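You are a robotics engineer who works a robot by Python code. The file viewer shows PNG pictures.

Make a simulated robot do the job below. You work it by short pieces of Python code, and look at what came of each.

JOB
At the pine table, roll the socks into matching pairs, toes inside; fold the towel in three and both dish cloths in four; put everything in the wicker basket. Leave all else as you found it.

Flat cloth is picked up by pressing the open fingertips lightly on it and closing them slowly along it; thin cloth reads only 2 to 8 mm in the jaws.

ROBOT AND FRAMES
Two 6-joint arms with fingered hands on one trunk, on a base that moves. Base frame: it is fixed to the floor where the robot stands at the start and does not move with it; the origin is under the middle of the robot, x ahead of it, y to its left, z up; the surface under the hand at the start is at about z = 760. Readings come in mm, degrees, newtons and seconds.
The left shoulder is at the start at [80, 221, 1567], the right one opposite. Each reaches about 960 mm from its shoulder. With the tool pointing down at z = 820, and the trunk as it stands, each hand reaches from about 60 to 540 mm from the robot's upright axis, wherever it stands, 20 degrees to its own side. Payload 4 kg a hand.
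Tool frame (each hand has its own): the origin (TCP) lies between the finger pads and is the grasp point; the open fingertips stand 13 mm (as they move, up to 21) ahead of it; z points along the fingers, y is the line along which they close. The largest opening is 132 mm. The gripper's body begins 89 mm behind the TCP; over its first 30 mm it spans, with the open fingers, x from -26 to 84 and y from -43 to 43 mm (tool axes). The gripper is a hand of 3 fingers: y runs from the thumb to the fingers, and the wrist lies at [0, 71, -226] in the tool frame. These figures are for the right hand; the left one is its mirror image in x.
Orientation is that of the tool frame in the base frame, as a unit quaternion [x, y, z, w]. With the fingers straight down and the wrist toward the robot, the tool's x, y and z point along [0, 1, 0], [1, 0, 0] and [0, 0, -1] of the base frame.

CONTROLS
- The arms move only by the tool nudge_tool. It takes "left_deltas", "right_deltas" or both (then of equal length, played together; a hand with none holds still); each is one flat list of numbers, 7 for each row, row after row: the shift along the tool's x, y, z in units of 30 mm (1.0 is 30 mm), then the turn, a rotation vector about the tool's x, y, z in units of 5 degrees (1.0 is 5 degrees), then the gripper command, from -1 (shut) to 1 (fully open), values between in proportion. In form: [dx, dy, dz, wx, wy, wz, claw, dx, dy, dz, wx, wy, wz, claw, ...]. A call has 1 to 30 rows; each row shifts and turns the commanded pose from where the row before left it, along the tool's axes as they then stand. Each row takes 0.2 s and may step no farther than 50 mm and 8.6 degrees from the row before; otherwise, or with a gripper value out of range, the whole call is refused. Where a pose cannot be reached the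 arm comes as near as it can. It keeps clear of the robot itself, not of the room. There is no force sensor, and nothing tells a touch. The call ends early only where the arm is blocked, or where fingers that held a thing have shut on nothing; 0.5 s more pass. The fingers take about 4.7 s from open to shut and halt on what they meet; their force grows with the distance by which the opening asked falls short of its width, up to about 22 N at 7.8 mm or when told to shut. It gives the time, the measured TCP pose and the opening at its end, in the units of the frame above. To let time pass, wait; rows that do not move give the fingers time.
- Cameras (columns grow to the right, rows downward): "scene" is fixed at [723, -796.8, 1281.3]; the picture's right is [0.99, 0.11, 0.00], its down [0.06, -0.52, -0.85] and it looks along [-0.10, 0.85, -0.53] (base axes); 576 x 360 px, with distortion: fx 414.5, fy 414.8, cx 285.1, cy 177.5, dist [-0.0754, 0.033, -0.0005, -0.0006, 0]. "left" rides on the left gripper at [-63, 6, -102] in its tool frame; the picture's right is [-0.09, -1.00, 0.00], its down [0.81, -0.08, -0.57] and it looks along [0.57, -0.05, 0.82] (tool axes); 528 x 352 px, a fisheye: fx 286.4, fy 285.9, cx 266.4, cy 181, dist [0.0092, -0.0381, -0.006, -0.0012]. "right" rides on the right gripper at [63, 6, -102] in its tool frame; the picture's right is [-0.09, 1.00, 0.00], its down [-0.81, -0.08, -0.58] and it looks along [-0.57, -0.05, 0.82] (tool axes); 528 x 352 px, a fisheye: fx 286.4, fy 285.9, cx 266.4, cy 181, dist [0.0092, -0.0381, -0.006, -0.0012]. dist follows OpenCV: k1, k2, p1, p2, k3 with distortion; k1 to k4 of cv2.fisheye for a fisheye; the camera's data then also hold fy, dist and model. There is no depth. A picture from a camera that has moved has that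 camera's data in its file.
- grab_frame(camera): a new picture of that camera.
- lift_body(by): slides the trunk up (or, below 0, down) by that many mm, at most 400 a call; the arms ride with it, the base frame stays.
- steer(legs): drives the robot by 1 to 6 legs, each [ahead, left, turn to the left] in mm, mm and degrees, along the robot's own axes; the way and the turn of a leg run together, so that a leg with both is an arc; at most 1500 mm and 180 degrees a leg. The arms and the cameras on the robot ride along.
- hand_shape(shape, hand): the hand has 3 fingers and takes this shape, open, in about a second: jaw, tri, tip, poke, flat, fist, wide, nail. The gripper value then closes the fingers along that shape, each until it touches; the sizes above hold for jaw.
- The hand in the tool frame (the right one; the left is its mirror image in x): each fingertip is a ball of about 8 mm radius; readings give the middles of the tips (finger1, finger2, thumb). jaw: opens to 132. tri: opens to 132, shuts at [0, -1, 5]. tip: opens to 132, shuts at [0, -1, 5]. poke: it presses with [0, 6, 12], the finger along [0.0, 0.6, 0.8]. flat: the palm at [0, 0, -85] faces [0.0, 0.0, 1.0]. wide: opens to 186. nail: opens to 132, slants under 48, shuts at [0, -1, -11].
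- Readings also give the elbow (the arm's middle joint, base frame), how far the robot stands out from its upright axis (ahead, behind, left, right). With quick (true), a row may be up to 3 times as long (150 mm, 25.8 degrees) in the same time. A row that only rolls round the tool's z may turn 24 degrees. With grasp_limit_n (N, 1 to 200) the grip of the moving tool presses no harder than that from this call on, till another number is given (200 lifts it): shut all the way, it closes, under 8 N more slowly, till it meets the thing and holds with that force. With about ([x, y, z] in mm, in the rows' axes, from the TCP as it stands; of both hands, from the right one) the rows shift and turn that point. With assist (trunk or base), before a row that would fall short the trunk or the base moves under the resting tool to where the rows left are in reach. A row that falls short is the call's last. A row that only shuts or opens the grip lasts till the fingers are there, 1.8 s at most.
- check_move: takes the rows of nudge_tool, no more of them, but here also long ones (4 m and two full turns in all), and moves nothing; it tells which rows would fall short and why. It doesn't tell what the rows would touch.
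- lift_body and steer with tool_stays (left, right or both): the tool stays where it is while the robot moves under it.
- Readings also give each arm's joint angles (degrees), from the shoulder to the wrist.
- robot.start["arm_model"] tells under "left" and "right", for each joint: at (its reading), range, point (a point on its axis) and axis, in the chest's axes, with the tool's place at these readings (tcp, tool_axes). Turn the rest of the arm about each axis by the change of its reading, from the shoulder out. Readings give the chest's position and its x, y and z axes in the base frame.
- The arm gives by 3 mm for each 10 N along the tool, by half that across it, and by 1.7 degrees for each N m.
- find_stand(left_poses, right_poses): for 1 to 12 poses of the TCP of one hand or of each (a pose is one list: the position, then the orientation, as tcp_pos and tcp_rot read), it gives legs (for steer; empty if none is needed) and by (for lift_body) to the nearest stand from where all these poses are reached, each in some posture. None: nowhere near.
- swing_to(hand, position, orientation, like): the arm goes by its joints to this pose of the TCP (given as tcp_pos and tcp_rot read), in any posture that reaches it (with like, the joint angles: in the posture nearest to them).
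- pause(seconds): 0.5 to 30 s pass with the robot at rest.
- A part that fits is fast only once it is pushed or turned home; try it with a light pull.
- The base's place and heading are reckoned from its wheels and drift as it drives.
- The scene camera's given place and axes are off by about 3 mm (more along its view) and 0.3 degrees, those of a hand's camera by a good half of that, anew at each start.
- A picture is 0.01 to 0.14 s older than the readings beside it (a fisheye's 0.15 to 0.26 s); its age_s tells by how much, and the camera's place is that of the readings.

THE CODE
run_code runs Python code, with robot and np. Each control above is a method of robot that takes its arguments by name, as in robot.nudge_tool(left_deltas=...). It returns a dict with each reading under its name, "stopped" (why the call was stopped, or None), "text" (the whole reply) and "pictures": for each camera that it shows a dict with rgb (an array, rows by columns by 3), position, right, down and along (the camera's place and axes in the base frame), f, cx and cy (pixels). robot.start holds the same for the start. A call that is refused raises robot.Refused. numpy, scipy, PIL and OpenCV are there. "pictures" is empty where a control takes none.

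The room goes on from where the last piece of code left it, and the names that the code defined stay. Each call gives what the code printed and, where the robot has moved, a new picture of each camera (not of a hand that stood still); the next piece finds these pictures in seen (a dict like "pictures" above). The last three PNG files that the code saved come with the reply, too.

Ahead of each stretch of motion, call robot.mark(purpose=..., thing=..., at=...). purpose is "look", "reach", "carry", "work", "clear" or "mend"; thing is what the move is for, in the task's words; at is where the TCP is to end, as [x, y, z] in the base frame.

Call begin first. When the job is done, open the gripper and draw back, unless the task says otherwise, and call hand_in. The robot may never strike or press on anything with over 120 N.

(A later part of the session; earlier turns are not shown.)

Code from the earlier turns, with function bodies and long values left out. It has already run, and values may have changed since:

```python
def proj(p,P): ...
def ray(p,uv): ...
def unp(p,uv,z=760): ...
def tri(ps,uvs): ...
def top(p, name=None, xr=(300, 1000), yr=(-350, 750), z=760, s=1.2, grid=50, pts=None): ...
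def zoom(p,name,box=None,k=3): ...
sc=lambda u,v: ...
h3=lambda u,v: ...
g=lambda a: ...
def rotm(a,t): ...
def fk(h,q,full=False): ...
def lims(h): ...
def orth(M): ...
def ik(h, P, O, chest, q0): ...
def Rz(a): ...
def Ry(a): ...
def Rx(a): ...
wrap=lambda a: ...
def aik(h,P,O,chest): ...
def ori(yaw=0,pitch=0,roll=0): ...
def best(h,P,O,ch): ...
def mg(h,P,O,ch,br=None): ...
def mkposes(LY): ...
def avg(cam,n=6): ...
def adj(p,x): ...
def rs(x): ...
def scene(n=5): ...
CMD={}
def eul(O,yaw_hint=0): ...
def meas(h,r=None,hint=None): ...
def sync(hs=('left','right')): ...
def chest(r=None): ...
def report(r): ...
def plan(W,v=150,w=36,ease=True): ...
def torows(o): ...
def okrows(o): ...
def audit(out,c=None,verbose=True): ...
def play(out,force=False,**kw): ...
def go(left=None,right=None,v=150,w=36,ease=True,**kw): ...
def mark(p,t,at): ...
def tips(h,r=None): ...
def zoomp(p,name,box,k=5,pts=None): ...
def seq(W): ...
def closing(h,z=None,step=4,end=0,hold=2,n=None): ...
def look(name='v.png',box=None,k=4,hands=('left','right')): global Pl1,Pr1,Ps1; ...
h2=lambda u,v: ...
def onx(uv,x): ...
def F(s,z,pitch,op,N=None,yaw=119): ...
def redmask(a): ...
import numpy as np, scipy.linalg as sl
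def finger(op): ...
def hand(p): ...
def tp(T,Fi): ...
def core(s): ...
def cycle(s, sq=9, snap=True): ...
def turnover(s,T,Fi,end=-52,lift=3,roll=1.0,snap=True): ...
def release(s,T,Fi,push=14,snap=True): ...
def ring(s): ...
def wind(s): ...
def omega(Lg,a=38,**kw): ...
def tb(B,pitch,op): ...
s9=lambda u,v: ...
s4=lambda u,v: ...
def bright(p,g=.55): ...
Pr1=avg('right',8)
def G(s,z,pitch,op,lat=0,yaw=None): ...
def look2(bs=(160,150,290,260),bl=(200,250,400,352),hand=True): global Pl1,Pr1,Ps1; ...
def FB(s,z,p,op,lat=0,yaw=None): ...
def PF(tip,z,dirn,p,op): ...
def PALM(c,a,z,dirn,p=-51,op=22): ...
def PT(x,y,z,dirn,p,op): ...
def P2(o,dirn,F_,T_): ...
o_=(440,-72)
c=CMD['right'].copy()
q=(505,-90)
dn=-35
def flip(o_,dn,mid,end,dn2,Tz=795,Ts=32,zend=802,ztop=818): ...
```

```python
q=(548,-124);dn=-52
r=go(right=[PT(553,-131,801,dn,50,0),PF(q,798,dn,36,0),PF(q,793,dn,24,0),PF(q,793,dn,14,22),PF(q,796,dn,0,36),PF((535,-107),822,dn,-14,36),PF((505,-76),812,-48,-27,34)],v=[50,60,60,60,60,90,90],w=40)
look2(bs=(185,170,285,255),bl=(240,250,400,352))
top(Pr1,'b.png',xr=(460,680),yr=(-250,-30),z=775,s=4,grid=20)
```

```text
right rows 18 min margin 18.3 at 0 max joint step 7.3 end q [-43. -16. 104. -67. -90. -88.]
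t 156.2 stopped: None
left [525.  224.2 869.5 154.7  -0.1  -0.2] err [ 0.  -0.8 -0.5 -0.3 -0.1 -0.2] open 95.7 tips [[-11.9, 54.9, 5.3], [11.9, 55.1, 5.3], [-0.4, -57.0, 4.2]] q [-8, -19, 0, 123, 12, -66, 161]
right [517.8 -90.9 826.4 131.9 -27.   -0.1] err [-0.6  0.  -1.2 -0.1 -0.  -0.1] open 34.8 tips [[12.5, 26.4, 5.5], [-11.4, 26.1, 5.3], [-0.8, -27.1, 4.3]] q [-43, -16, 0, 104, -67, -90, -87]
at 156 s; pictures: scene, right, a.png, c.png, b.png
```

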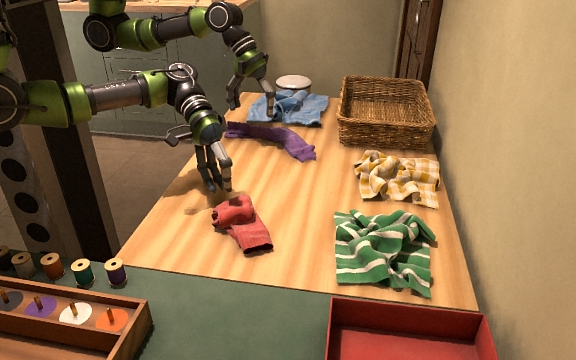

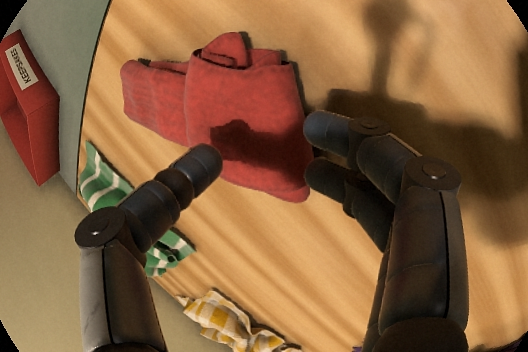

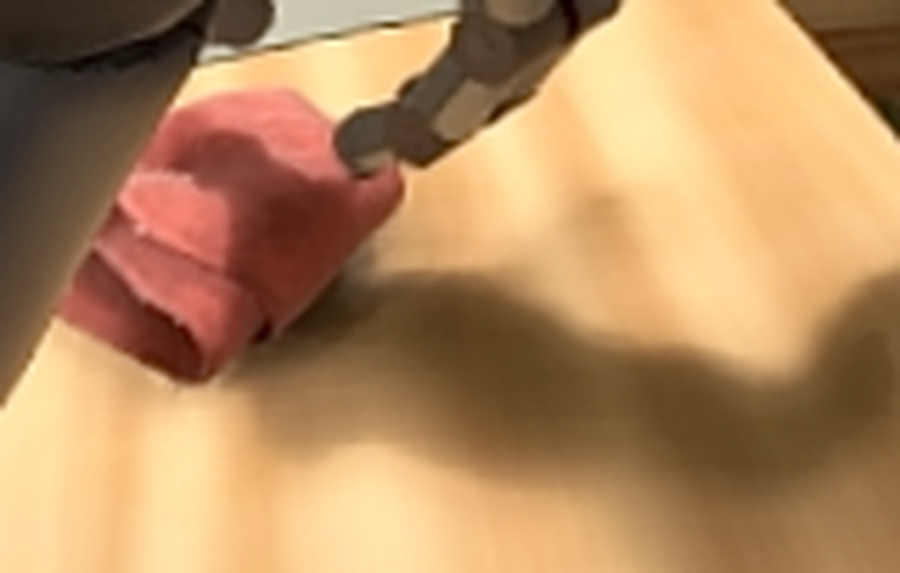

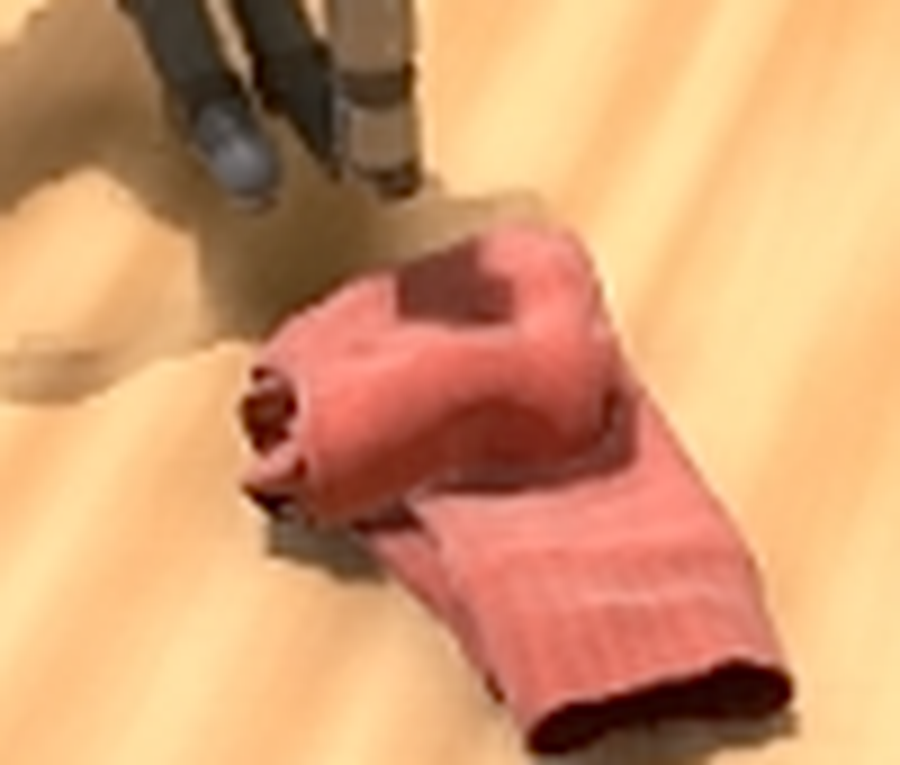

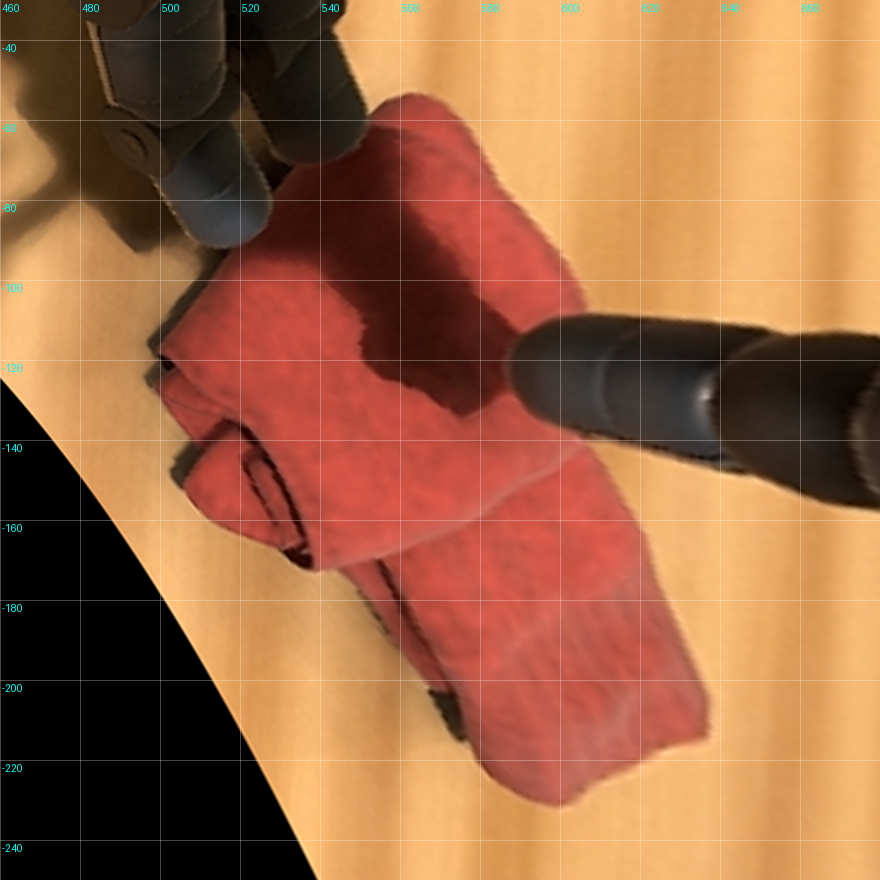

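```python
r=flip((527,-90),-44,(570,-146),(594,-182),-61,Tz=792,Ts=36,zend=803,ztop=822)
look2(bs=(195,180,305,270),bl=(260,250,420,352))
```

```text
right rows 5 min margin 25.0 at 0 max joint step 5.1 end q [-37. -15.  98. -65. -79. -87.]
t 157.8 stopped: None
left [525.  224.2 869.5 154.7  -0.1  -0.2] err [ 0.  -0.8 -0.5 -0.3 -0.1 -0.2] open 95.7 tips [[-11.9, 54.9, 5.3], [11.9, 55.1, 5.3], [-0.4, -57.0, 4.2]] q [-8, -19, 0, 123, 12, -66, 161]
right [534.8 -97.2 784.7 136.1 -23.7  -0.1] err [-0.1  0.5 -1.4  0.1  0.3 -0.1] open 34.3 tips [[12.1, 25.0, 5.2], [-11.4, 26.1, 5.3], [-0.8, -27.1, 4.3]] q [-38, -16, 0, 98, -65, -79, -87]
right rows 8 min margin 33.2 at 4 max joint step 2.4 end q [-41. -15.  94. -71. -82. -81.]
t 160.4 stopped: None
left [524.9 224.2 869.5 154.7  -0.1  -0.2] err [-0.1 -0.8 -0.5 -0.3 -0.1 -0.2] open 95.7 tips [[-11.9, 54.9, 5.3], [11.9, 55.1, 5.3], [-0.4, -57.0, 4.2]] q [-8, -19, 0, 123, 12, -66, 161]
right [535.6 -98.5 782.5 136.1 -29.7  -0.2] err [-0.8  0.6 -1.6  0.1  0.3 -0.2] open 13.3 tips [[12.0, 10.8, 4.0], [-11.4, 10.9, 3.5], [0.2, -11.2, 2.1]] q [-41, -15, 0, 94, -71, -82, -81]
right rows 13 min margin 20.2 at 11 max joint step 9.4 end q [  18.   17.   67.    9.  -94. -138.]
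t 163.6 stopped: None
left [524.8 223.8 869.7 154.7  -0.1  -0.4] err [-0.2 -1.2 -0.3 -0.3 -0.1 -0.4] open 95.7 tips [[-11.9, 54.9, 5.3], [11.9, 55.1, 5.3], [-0.4, -57.0, 4.2]] q [-8, -20, 0, 123, 12, -65, 161]
right [ 593.4 -182.   801.   119.    54.     0.1] err [-0.6  0.  -2.  -0.   0.   0.1] open 13.0 tips [[12.0, 10.8, 4.0], [-12.2, 11.7, 4.3], [-0.4, -8.5, 0.5]] q [19, 16, 0, 68, 10, -94, -138]
at 164 s; pictures: scene, right, a.png, b.png, c.png
```

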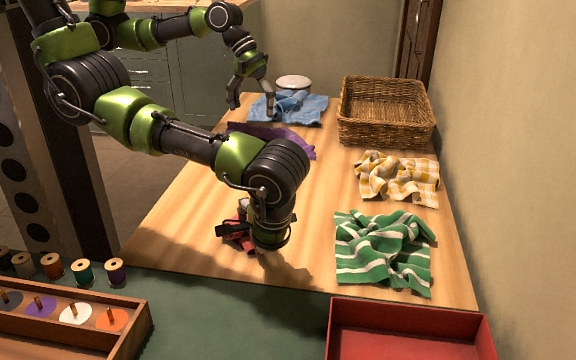

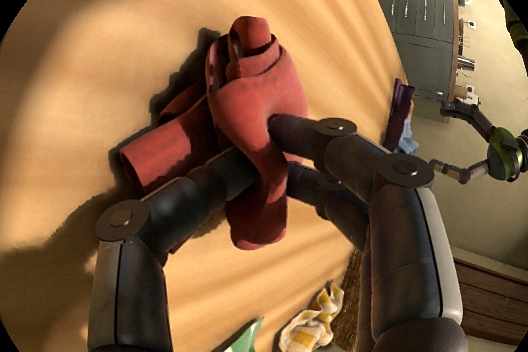

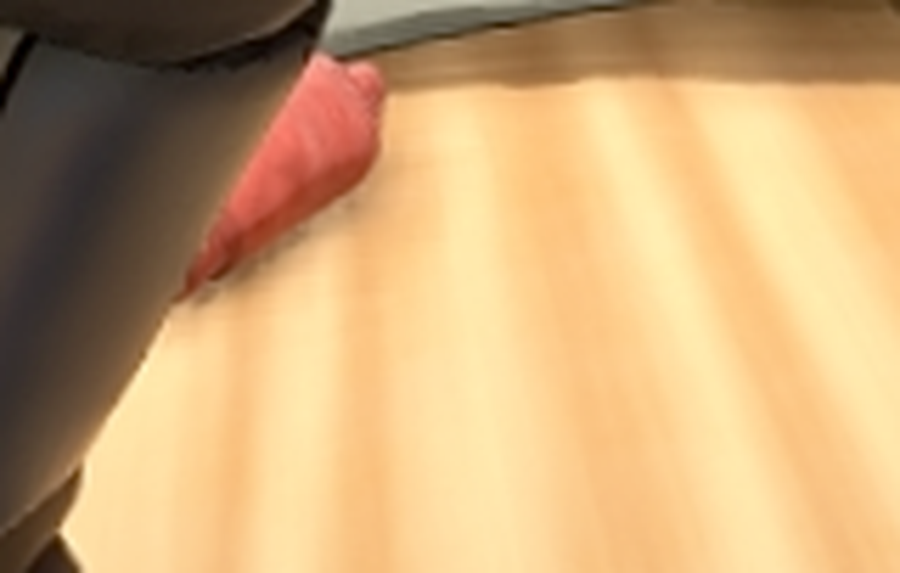

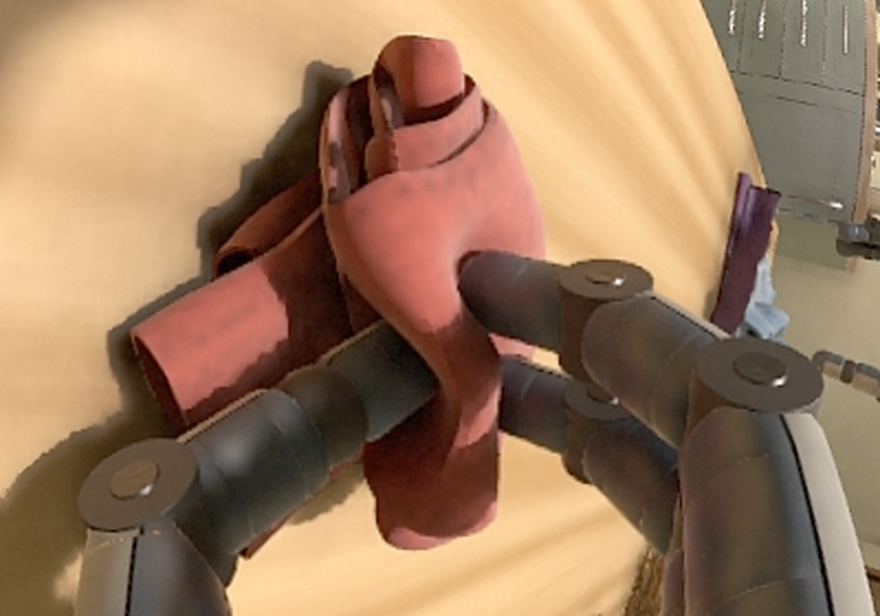

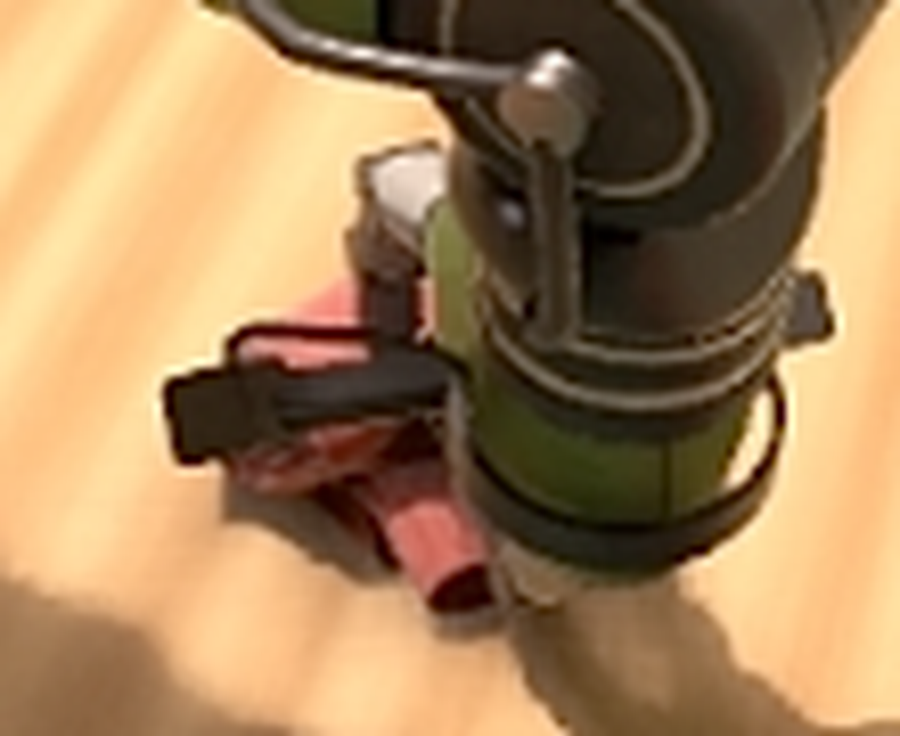

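```python
q=(589,-174);dn=-61
r=go(right=[PF(q,799,dn,36,0),PF(q,794,dn,24,0),PF(q,794,dn,14,22),PF(q,797,dn,0,38),PF((575,-150),830,dn,-5,55),PF((560,-125),845,dn,-8,70)],v=[60,60,60,60,90,90],w=40)
look2(bs=(195,180,305,270),bl=(260,250,420,352))
top(Pr1,'a.png',xr=(490,690),yr=(-270,-70),z=782,s=4,grid=20)
```

```text
right rows 19 min margin 21.3 at 0 max joint step 7.2 end q [ -14.   -7.  108.  -46.  -87. -108.]
t 168.1 stopped: None
left [525.2 224.1 869.5 154.7  -0.1  -0.2] err [ 0.2 -0.9 -0.5 -0.3 -0.1 -0.2] open 95.7 tips [[-11.9, 54.9, 5.3], [11.9, 55.1, 5.3], [-0.4, -57.0, 4.2]] q [-8, -19, 0, 123, 12, -66, 161]
right [ 579.4 -160.8  853.3  119.    -7.7   -0.1] err [-0.9  0.9 -2.4  0.   0.3 -0.1] open 68.9 tips [[11.8, 42.2, 5.8], [-12.5, 41.0, 4.8], [0.2, -43.4, 3.9]] q [-14, -8, 0, 109, -46, -87, -108]
at 168 s; pictures: scene, right, b.png, c.png, a.png
```

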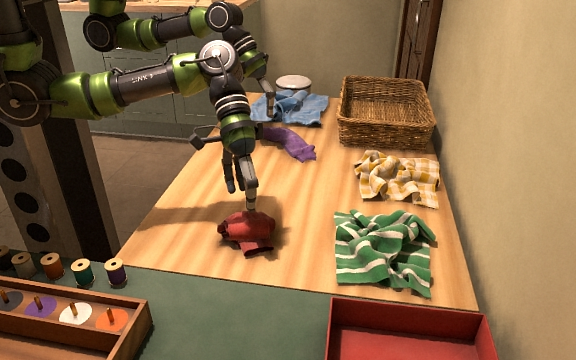

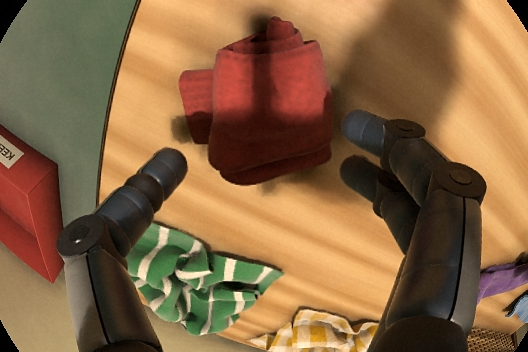

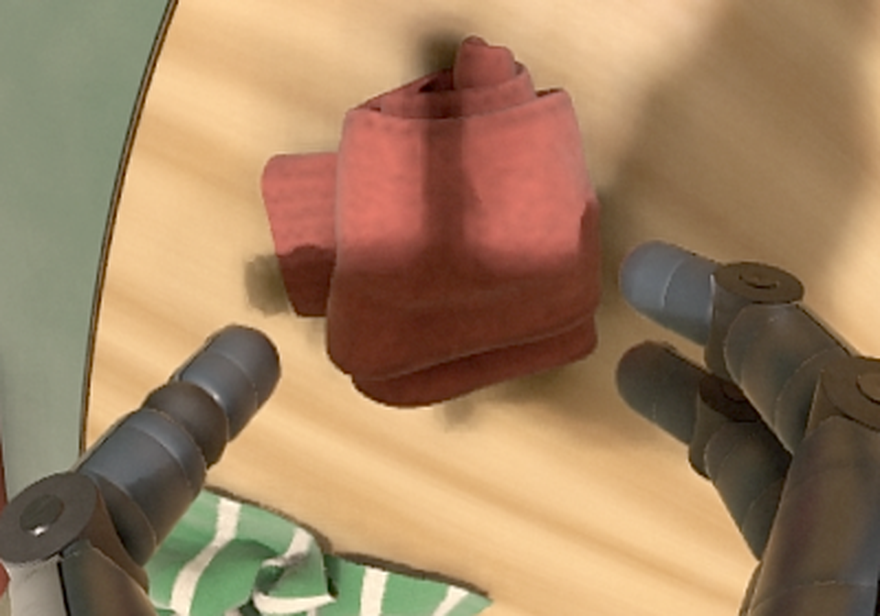

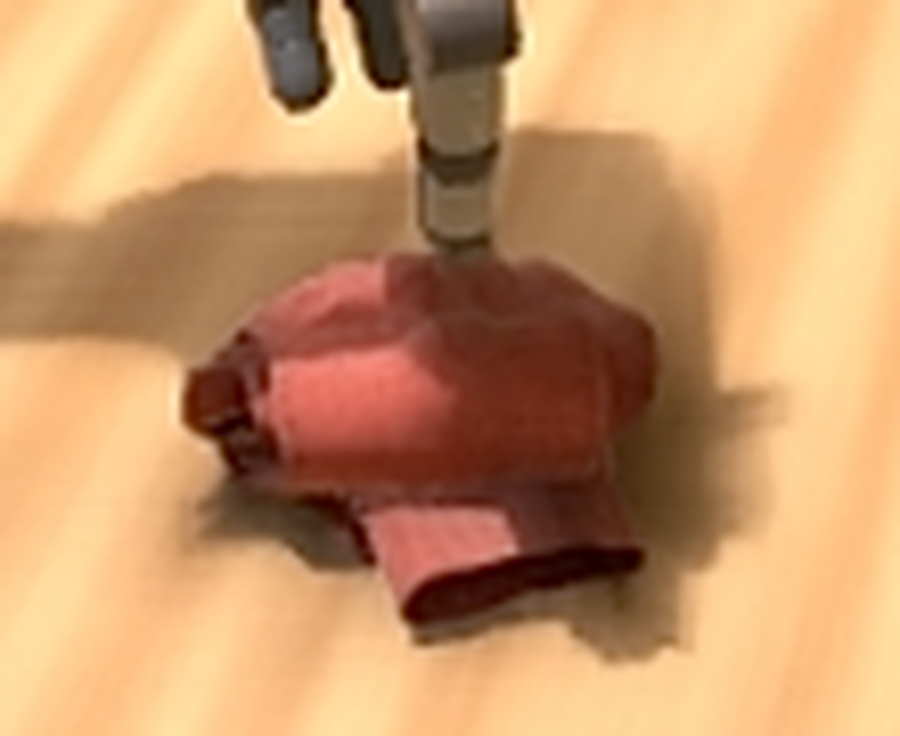

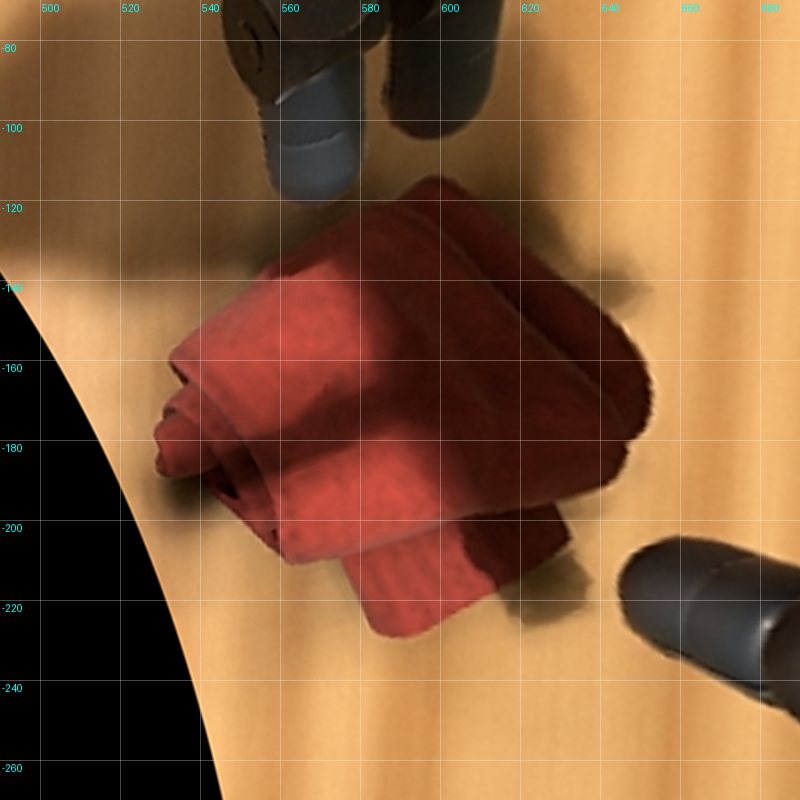

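```python
mark('reach','purple socks',(673,175,775))
r=go(left=[(528,320,878,160,0,0,95),(530,400,880,166,0,0,95)],right=[(635,20,855,119,-2,0,52),(672,176,812,119,0,0,38)],v=200)
look2(bs=(250,110,340,180),bl=(330,130,528,300))
top(Pr1,'a.png',xr=(570,770),yr=(90,290),z=767,s=4,grid=20,pts=tips('right'))
```

```text
left rows 10 min margin 11.1 at 0 max joint step 4.3 end q [ 27. -14. 120.  26. -76. 139.]
right rows 10 min margin 15.7 at 6 max joint step 13.2 end q [-42.  36.  43. -39. -90. -73.]
t 171.3 stopped: None
left [530.6 398.8 879.5 165.7   0.3  -0.2] err [ 0.6 -1.2 -0.5 -0.3  0.3 -0.2] open 95.7 tips [[-11.9, 54.9, 5.3], [11.9, 55.1, 5.3], [-0.4, -57.0, 4.2]] q [27, -14, 0, 121, 26, -76, 140]
right [670.5 176.6 810.1 119.   -0.    0. ] err [-1.5  0.6 -1.9 -0.  -0.   0. ] open 37.4 tips [[12.2, 26.9, 4.9], [-12.6, 26.9, 5.3], [-0.4, -27.7, 4.2]] q [-43, 35, 0, 45, -39, -91, -73]
at 171 s; pictures: scene, right, left, b.png, c.png, a.png
```

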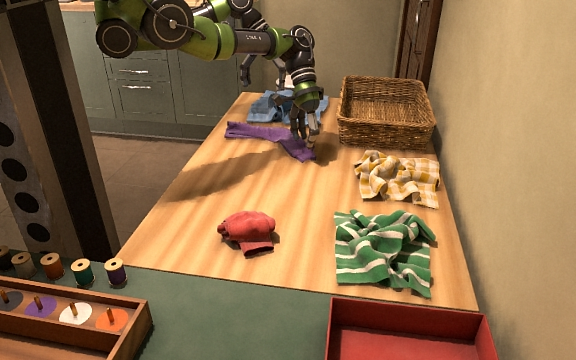

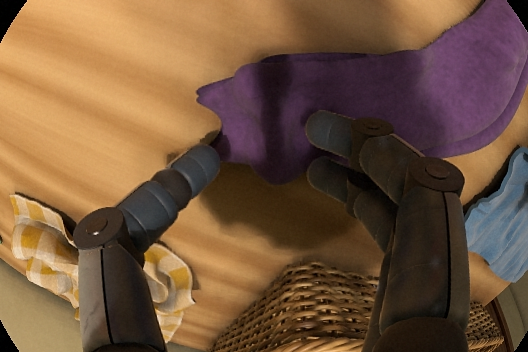

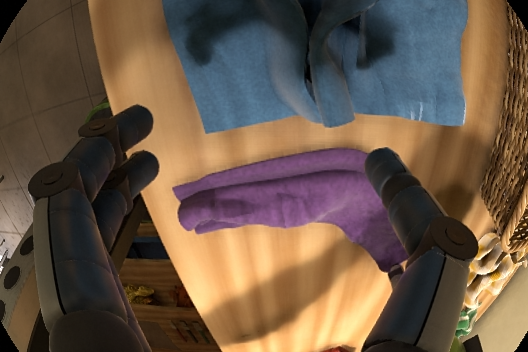

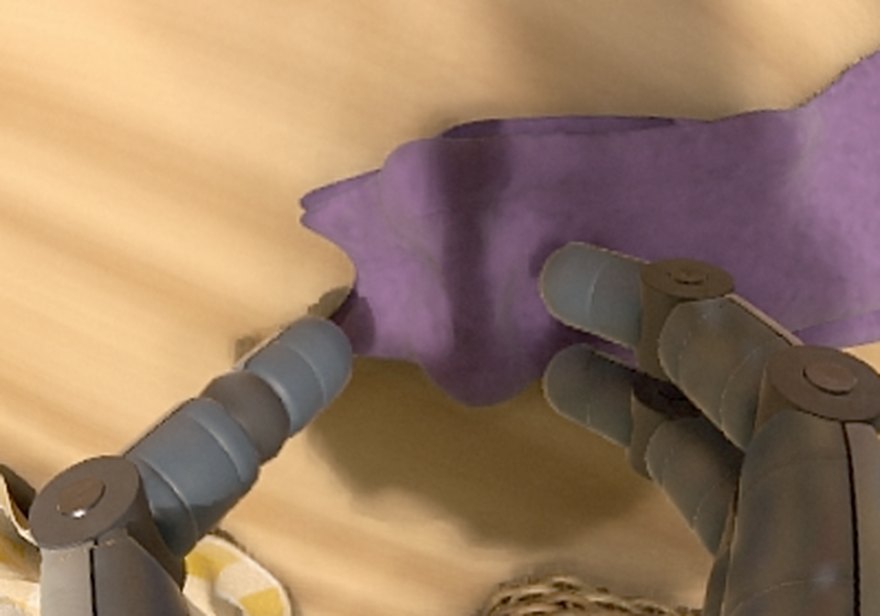

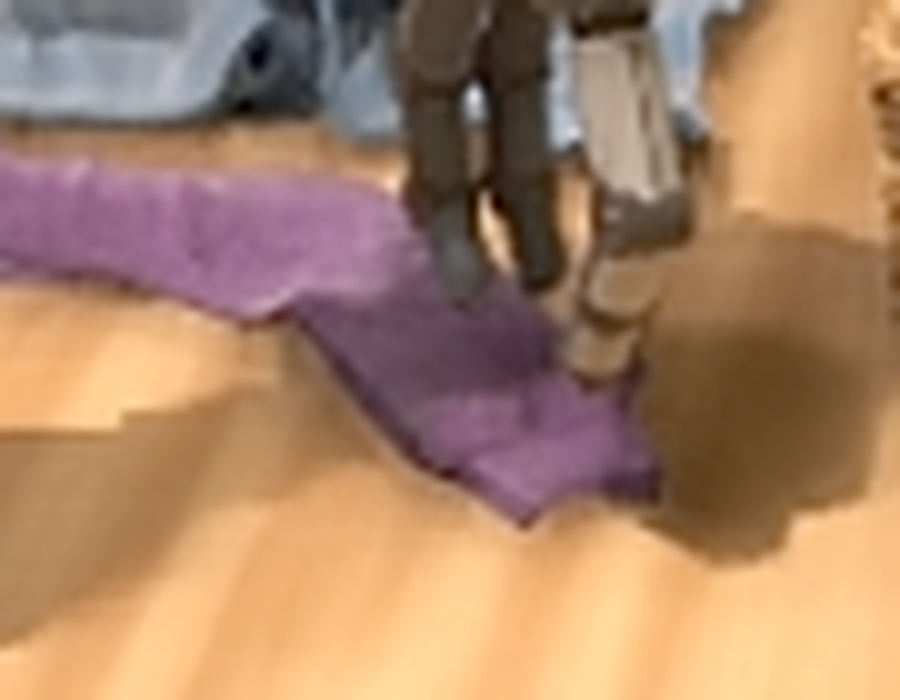

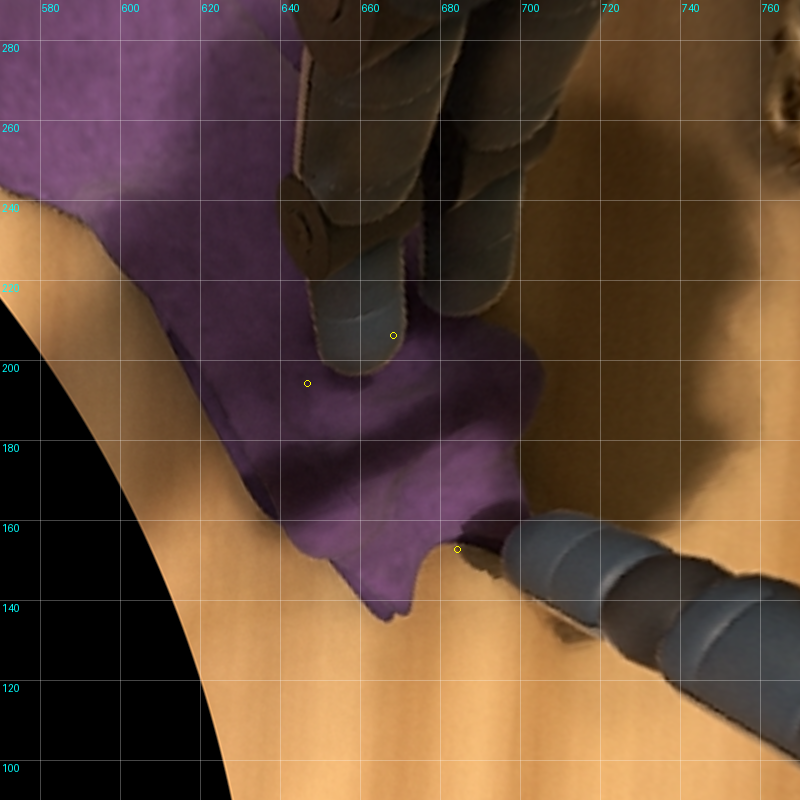

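```python
N1=np.array([680.,153.])
r=go(right=[F(34,790,3,36,N1),F(34,775,4,36,N1)],v=[100,60])
rows=[F(34+(36-o)/2,774.5-(36-o)/36*1.5,4,o,N1) for o in(36,31.5,27,22.5,18,13.5,9,4.5,0,0,0)]
r=play(seq({'right':rows}),grasp_limit_n=200)
mark('carry','purple socks',(440,108,802))
r=go(right=[F(62,830,0,0,N1,yaw=121)],v=110)
look2(bs=(220,90,340,180),bl=(330,130,528,300))
```

```text
right rows 4 min margin 22.1 at 4 max joint step 3.6 end q [-42.  38.  34. -35. -83. -69.]
t 172.7 stopped: None
left [530.1 398.5 879.6 165.7   0.2  -0.1] err [ 0.1 -1.5 -0.4 -0.3  0.2 -0.1] open 95.7 tips [[-11.9, 54.9, 5.3], [11.9, 55.1, 5.3], [-0.4, -57.0, 4.2]] q [27, -14, 0, 121, 26, -76, 140]
right [663.2 183.3 777.7 118.9   3.6  -0.1] err [-0.3  0.6  2.7 -0.1 -0.4 -0.1] open 36.7 tips [[12.2, 26.9, 4.9], [-12.2, 26.0, 5.9], [0.1, -25.9, 4.4]] q [-42, 37, 0, 36, -35, -84, -70]
right rows 11 min margin 16.3 at 9 max joint step 0.6 end q [-43.  41.  28. -35. -81. -66.]
t 175.2 stopped: None
left [530.4 398.7 879.6 165.7   0.2  -0.1] err [ 0.4 -1.3 -0.4 -0.3  0.2 -0.1] open 95.7 tips [[-11.9, 54.9, 5.3], [11.9, 55.1, 5.3], [-0.4, -57.0, 4.2]] q [27, -14, 0, 121, 26, -76, 140]
right [655.  199.1 774.4 118.9   4.1  -0.1] err [ 0.2  0.6  1.4 -0.1  0.1 -0.1] open 13.0 tips [[11.8, 9.4, 3.0], [-12.0, 7.7, 3.1], [0.0, -8.5, 0.2]] q [-44, 39, 0, 32, -35, -83, -67]
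right rows 4 min margin 17.1 at 0 max joint step 6.5 end q [-46.  36.  47. -39. -94. -74.]
t 176.5 stopped: None
left [531.3 398.9 879.5 165.7   0.3  -0.2] err [ 1.3 -1.1 -0.5 -0.3  0.3 -0.2] open 95.7 tips [[-11.9, 54.9, 5.3], [11.9, 55.1, 5.3], [-0.4, -57.0, 4.2]] q [26, -14, 0, 121, 26, -76, 140]
right [649.2 207.5 829.3 121.2   0.2   0.2] err [-0.7  0.3 -0.7  0.2  0.2  0.2] open 11.7 tips [[11.8, 9.4, 3.0], [-11.4, 8.7, 3.4], [0.2, -7.4, -0.4]] q [-46, 35, 0, 49, -38, -95, -74]
at 177 s; pictures: scene, right, a.png, b.png, c.png
```

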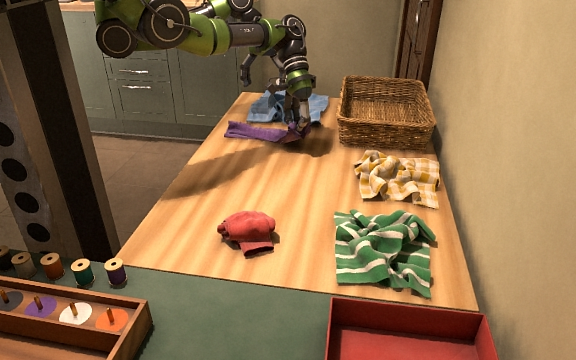

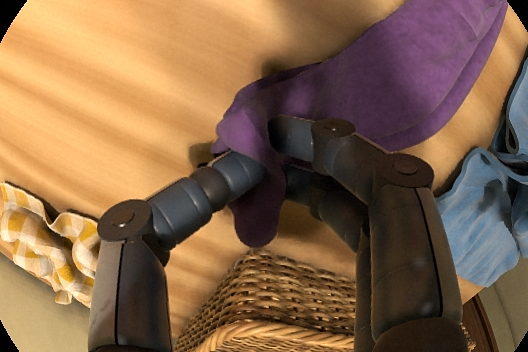

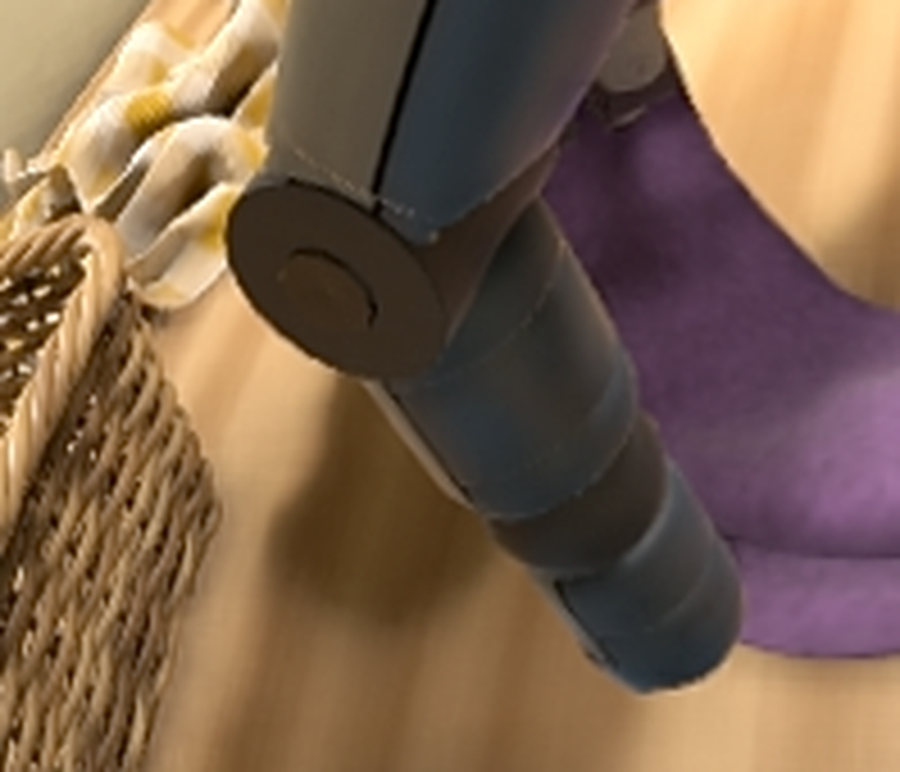

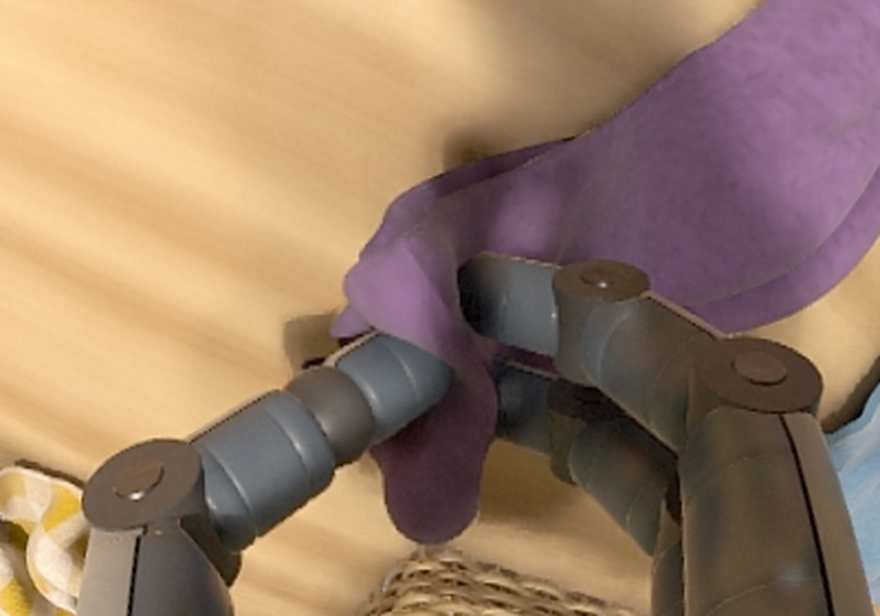

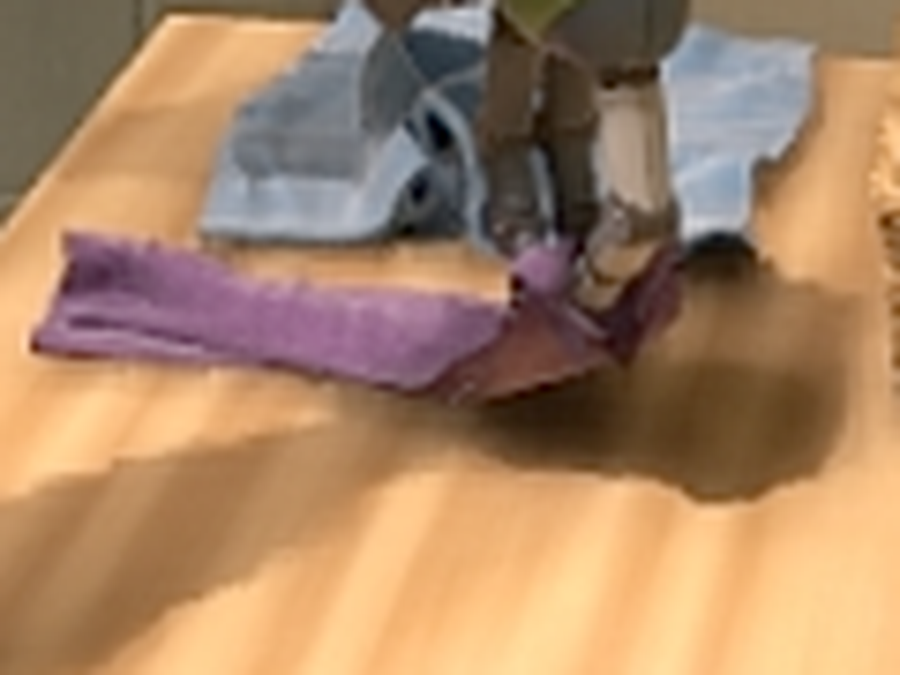

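```python
o=plan({'right':[(610,215,935,135,-5,0,0),(605,170,1035,152,-10,0,0),(650,70,1082,160,-10,0,0),(692,0,1072,162,-6,0,0),(672,0,1038,162,-4,0,0),(600,40,998,163,-2,0,0),(530,80,933,164,0,0,0),(478,98,875,165,0,0,0),(442,108,806,165,0,0,0)]},v=[170,150,130,110,80,130,130,120,110])
print(audit(o))
r=play(o)
look2(bs=(170,110,310,230),bl=(200,230,400,352))
```

```text
right rows 34 min margin 9.5 at 5 max joint step 10.0 end q [ -59.   -9.  104.  -39.  -84. -105.]
9.54835260353677
right rows 34 min margin 9.5 at 5 max joint step 10.0 end q [ -59.   -9.  104.  -39.  -84. -105.]
t 184.7 stopped: None
left [530.9 398.8 879.9 165.7   0.3  -0.2] err [ 0.9 -1.2 -0.1 -0.3  0.3 -0.2] open 95.7 tips [[-11.9, 54.9, 5.3], [11.9, 55.1, 5.3], [-0.4, -57.0, 4.2]] q [27, -14, 0, 121, 26, -76, 140]
right [441.1 108.4 805.2 164.8   0.1  -0.4] err [-0.9  0.4 -0.8 -0.2  0.1 -0.4] open 10.9 tips [[12.0, 10.1, 3.0], [-11.4, 8.7, 3.4], [0.0, -5.8, -0.1]] q [-60, -9, 0, 104, -38, -84, -104]
at 185 s; pictures: scene, right, a.png, b.png, c.png
```

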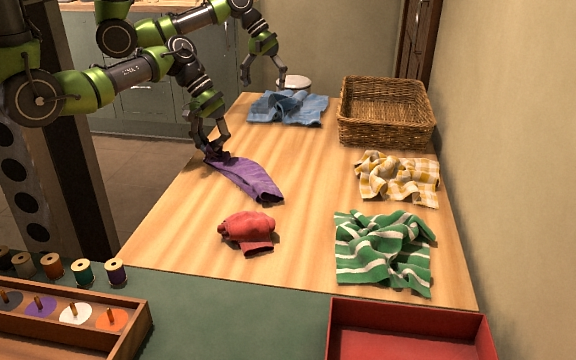

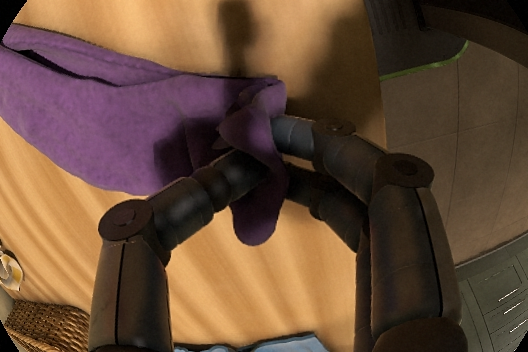

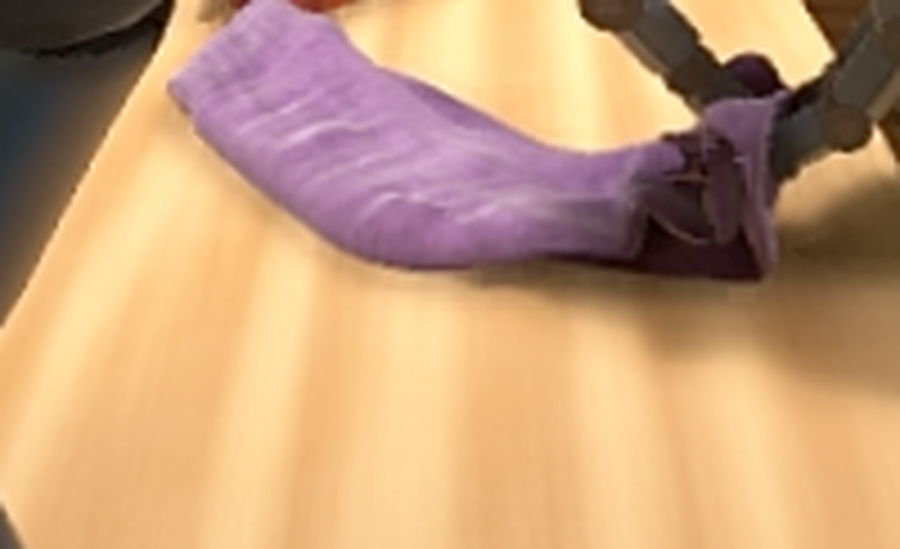

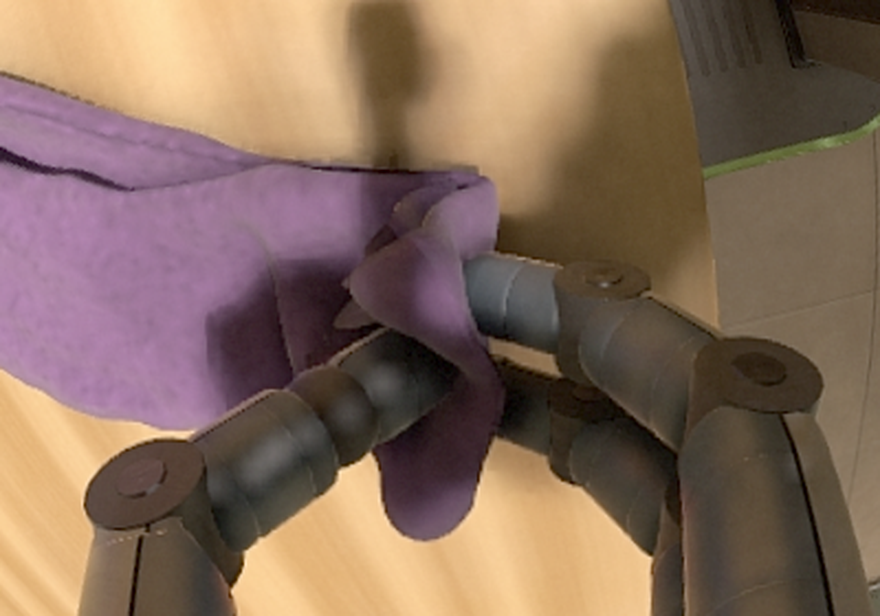

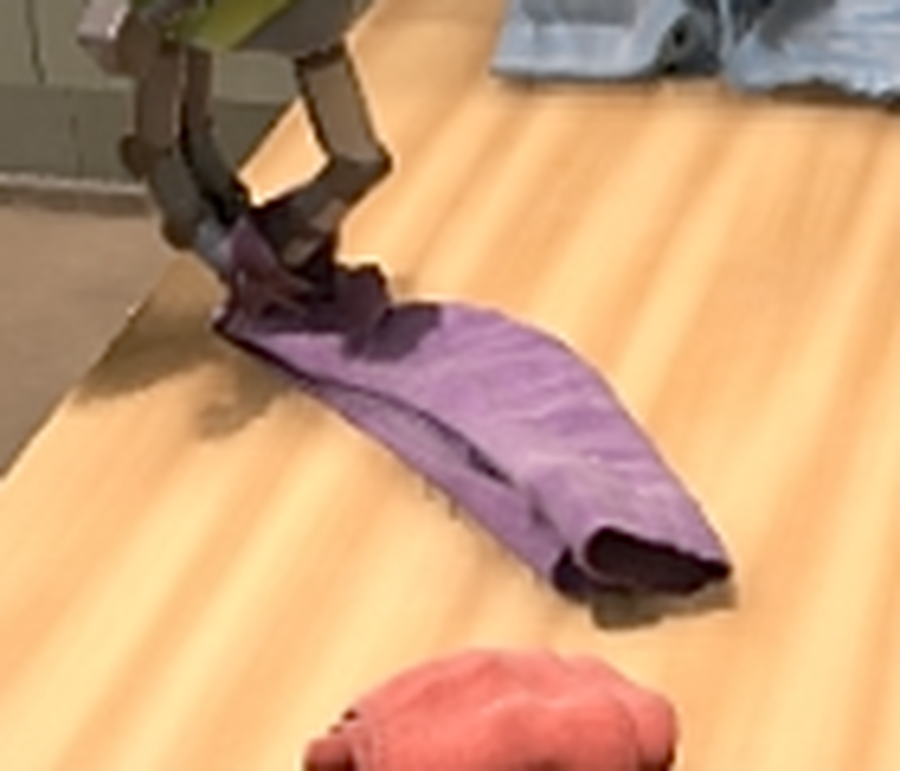

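```python
G0=np.array([442.,108.]);YW=163
mark('work','purple socks',G(12,790,52,0))
r=go(right=[G(3,809,33,0),G(10,807,62,0),G(14,790,52,0)],v=60,w=40)
look2(bs=(180,130,270,200),bl=(200,240,360,352))
```

```text
right rows 13 min margin 17.5 at 10 max joint step 7.1 end q [ -30.    9.   75.    9.  -93. -133.]
t 187.8 stopped: None
left [531.1 398.9 879.8 165.7   0.3  -0.2] err [ 1.1 -1.1 -0.2 -0.3  0.3 -0.2] open 95.7 tips [[-11.9, 54.9, 5.3], [11.9, 55.1, 5.3], [-0.4, -57.0, 4.2]] q [27, -14, 0, 121, 26, -76, 140]
right [454.9 104.2 789.  162.9  52.2   0.1] err [-0.5  0.3 -1.  -0.1  0.2  0.1] open 8.3 tips [[12.3, 10.3, 3.8], [-12.2, 8.8, 4.7], [-0.3, -5.0, -0.2]] q [-30, 9, 0, 76, 9, -93, -133]
at 188 s; pictures: scene, right, a.png, b.png, c.png
```

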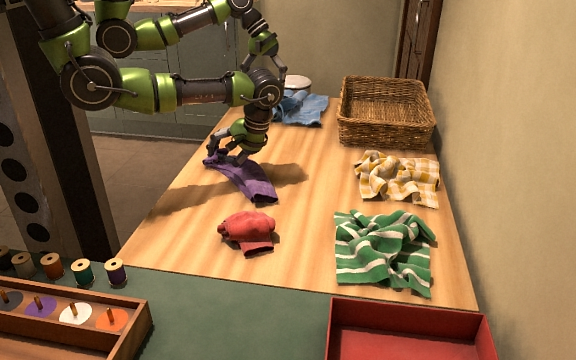

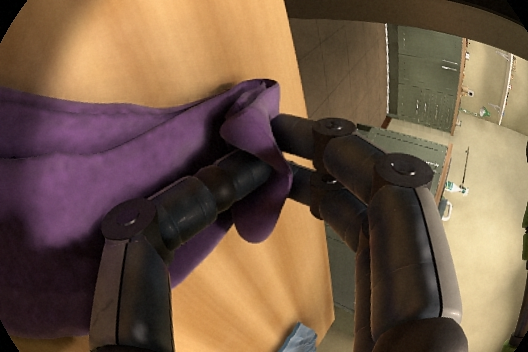

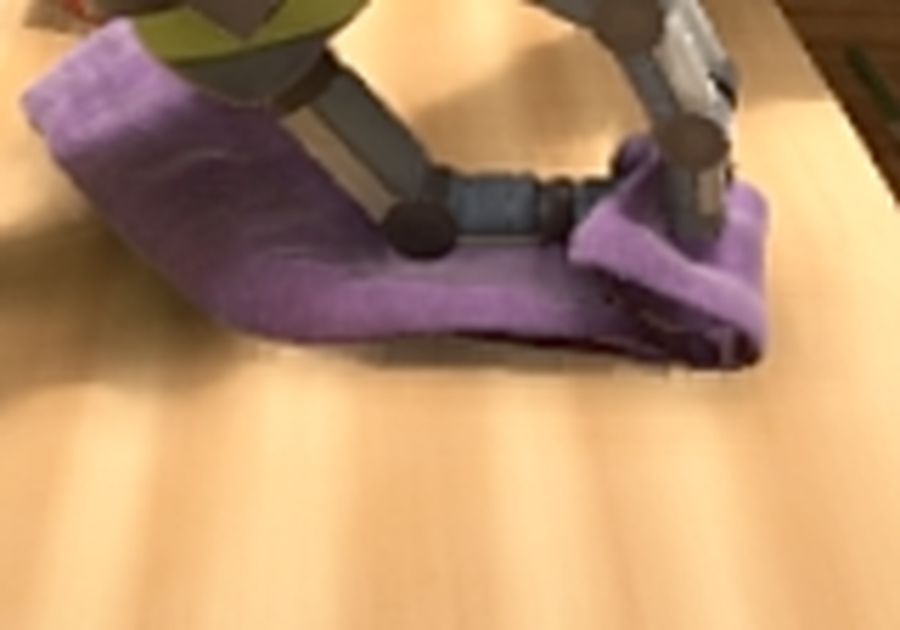

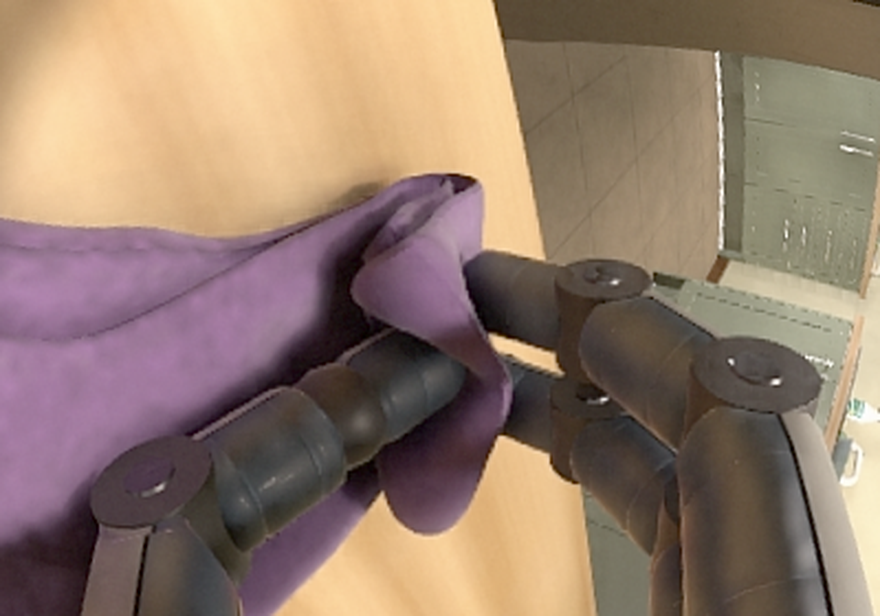

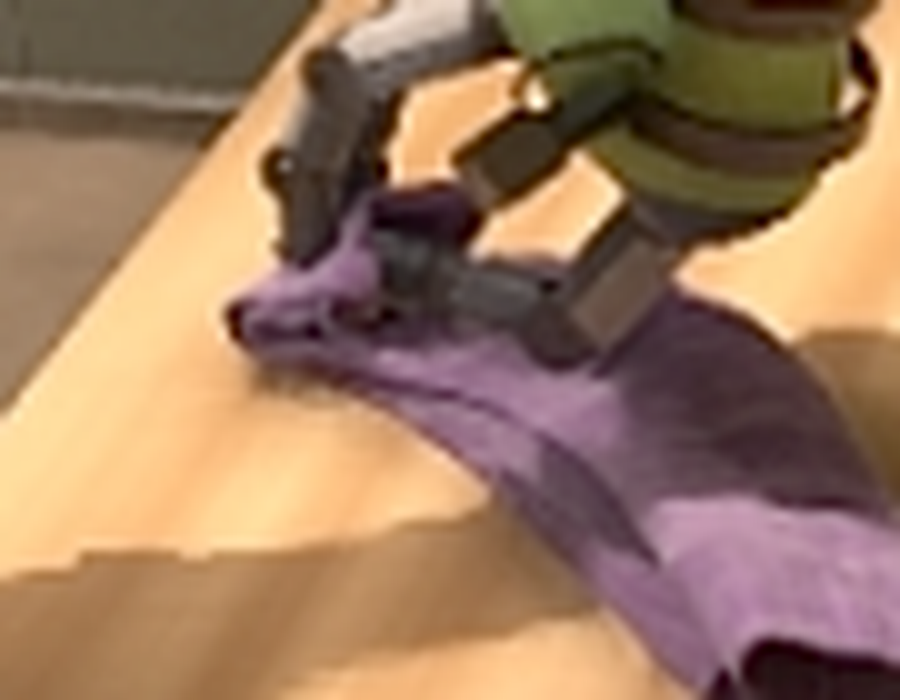

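```python
q=(448,106);dn=-17
r=go(right=[PF(q,786,dn,38,0),PF(q,781,dn,24,0),PF(q,781,dn,14,22),PF(q,782,dn,0,32),PF(q,787,dn,-25,26)],v=60,w=40)
look2(bs=(180,130,270,200),bl=(200,240,360,352))
top(Pr1,'c.png',xr=(400,640),yr=(-70,170),z=775,s=3.5,grid=20)
```

```text
right rows 15 min margin 22.2 at 0 max joint step 8.2 end q [-71.  -9.  94. -65. -86. -86.]
t 191.4 stopped: None
left [530.9 398.9 879.9 165.7   0.2  -0.1] err [ 0.9 -1.1 -0.1 -0.3  0.2 -0.1] open 95.7 tips [[-11.9, 54.9, 5.3], [11.9, 55.1, 5.3], [-0.4, -57.0, 4.2]] q [27, -14, 0, 121, 26, -76, 140]
right [463.3 100.7 799.7 162.9 -25.    0.1] err [-1.  -0.3 -0.5 -0.1 -0.   0.1] open 24.4 tips [[11.7, 19.2, 5.1], [-12.4, 18.9, 5.2], [0.4, -20.0, 3.0]] q [-72, -9, 0, 94, -65, -87, -86]
at 192 s; pictures: scene, right, a.png, b.png, c.png
```

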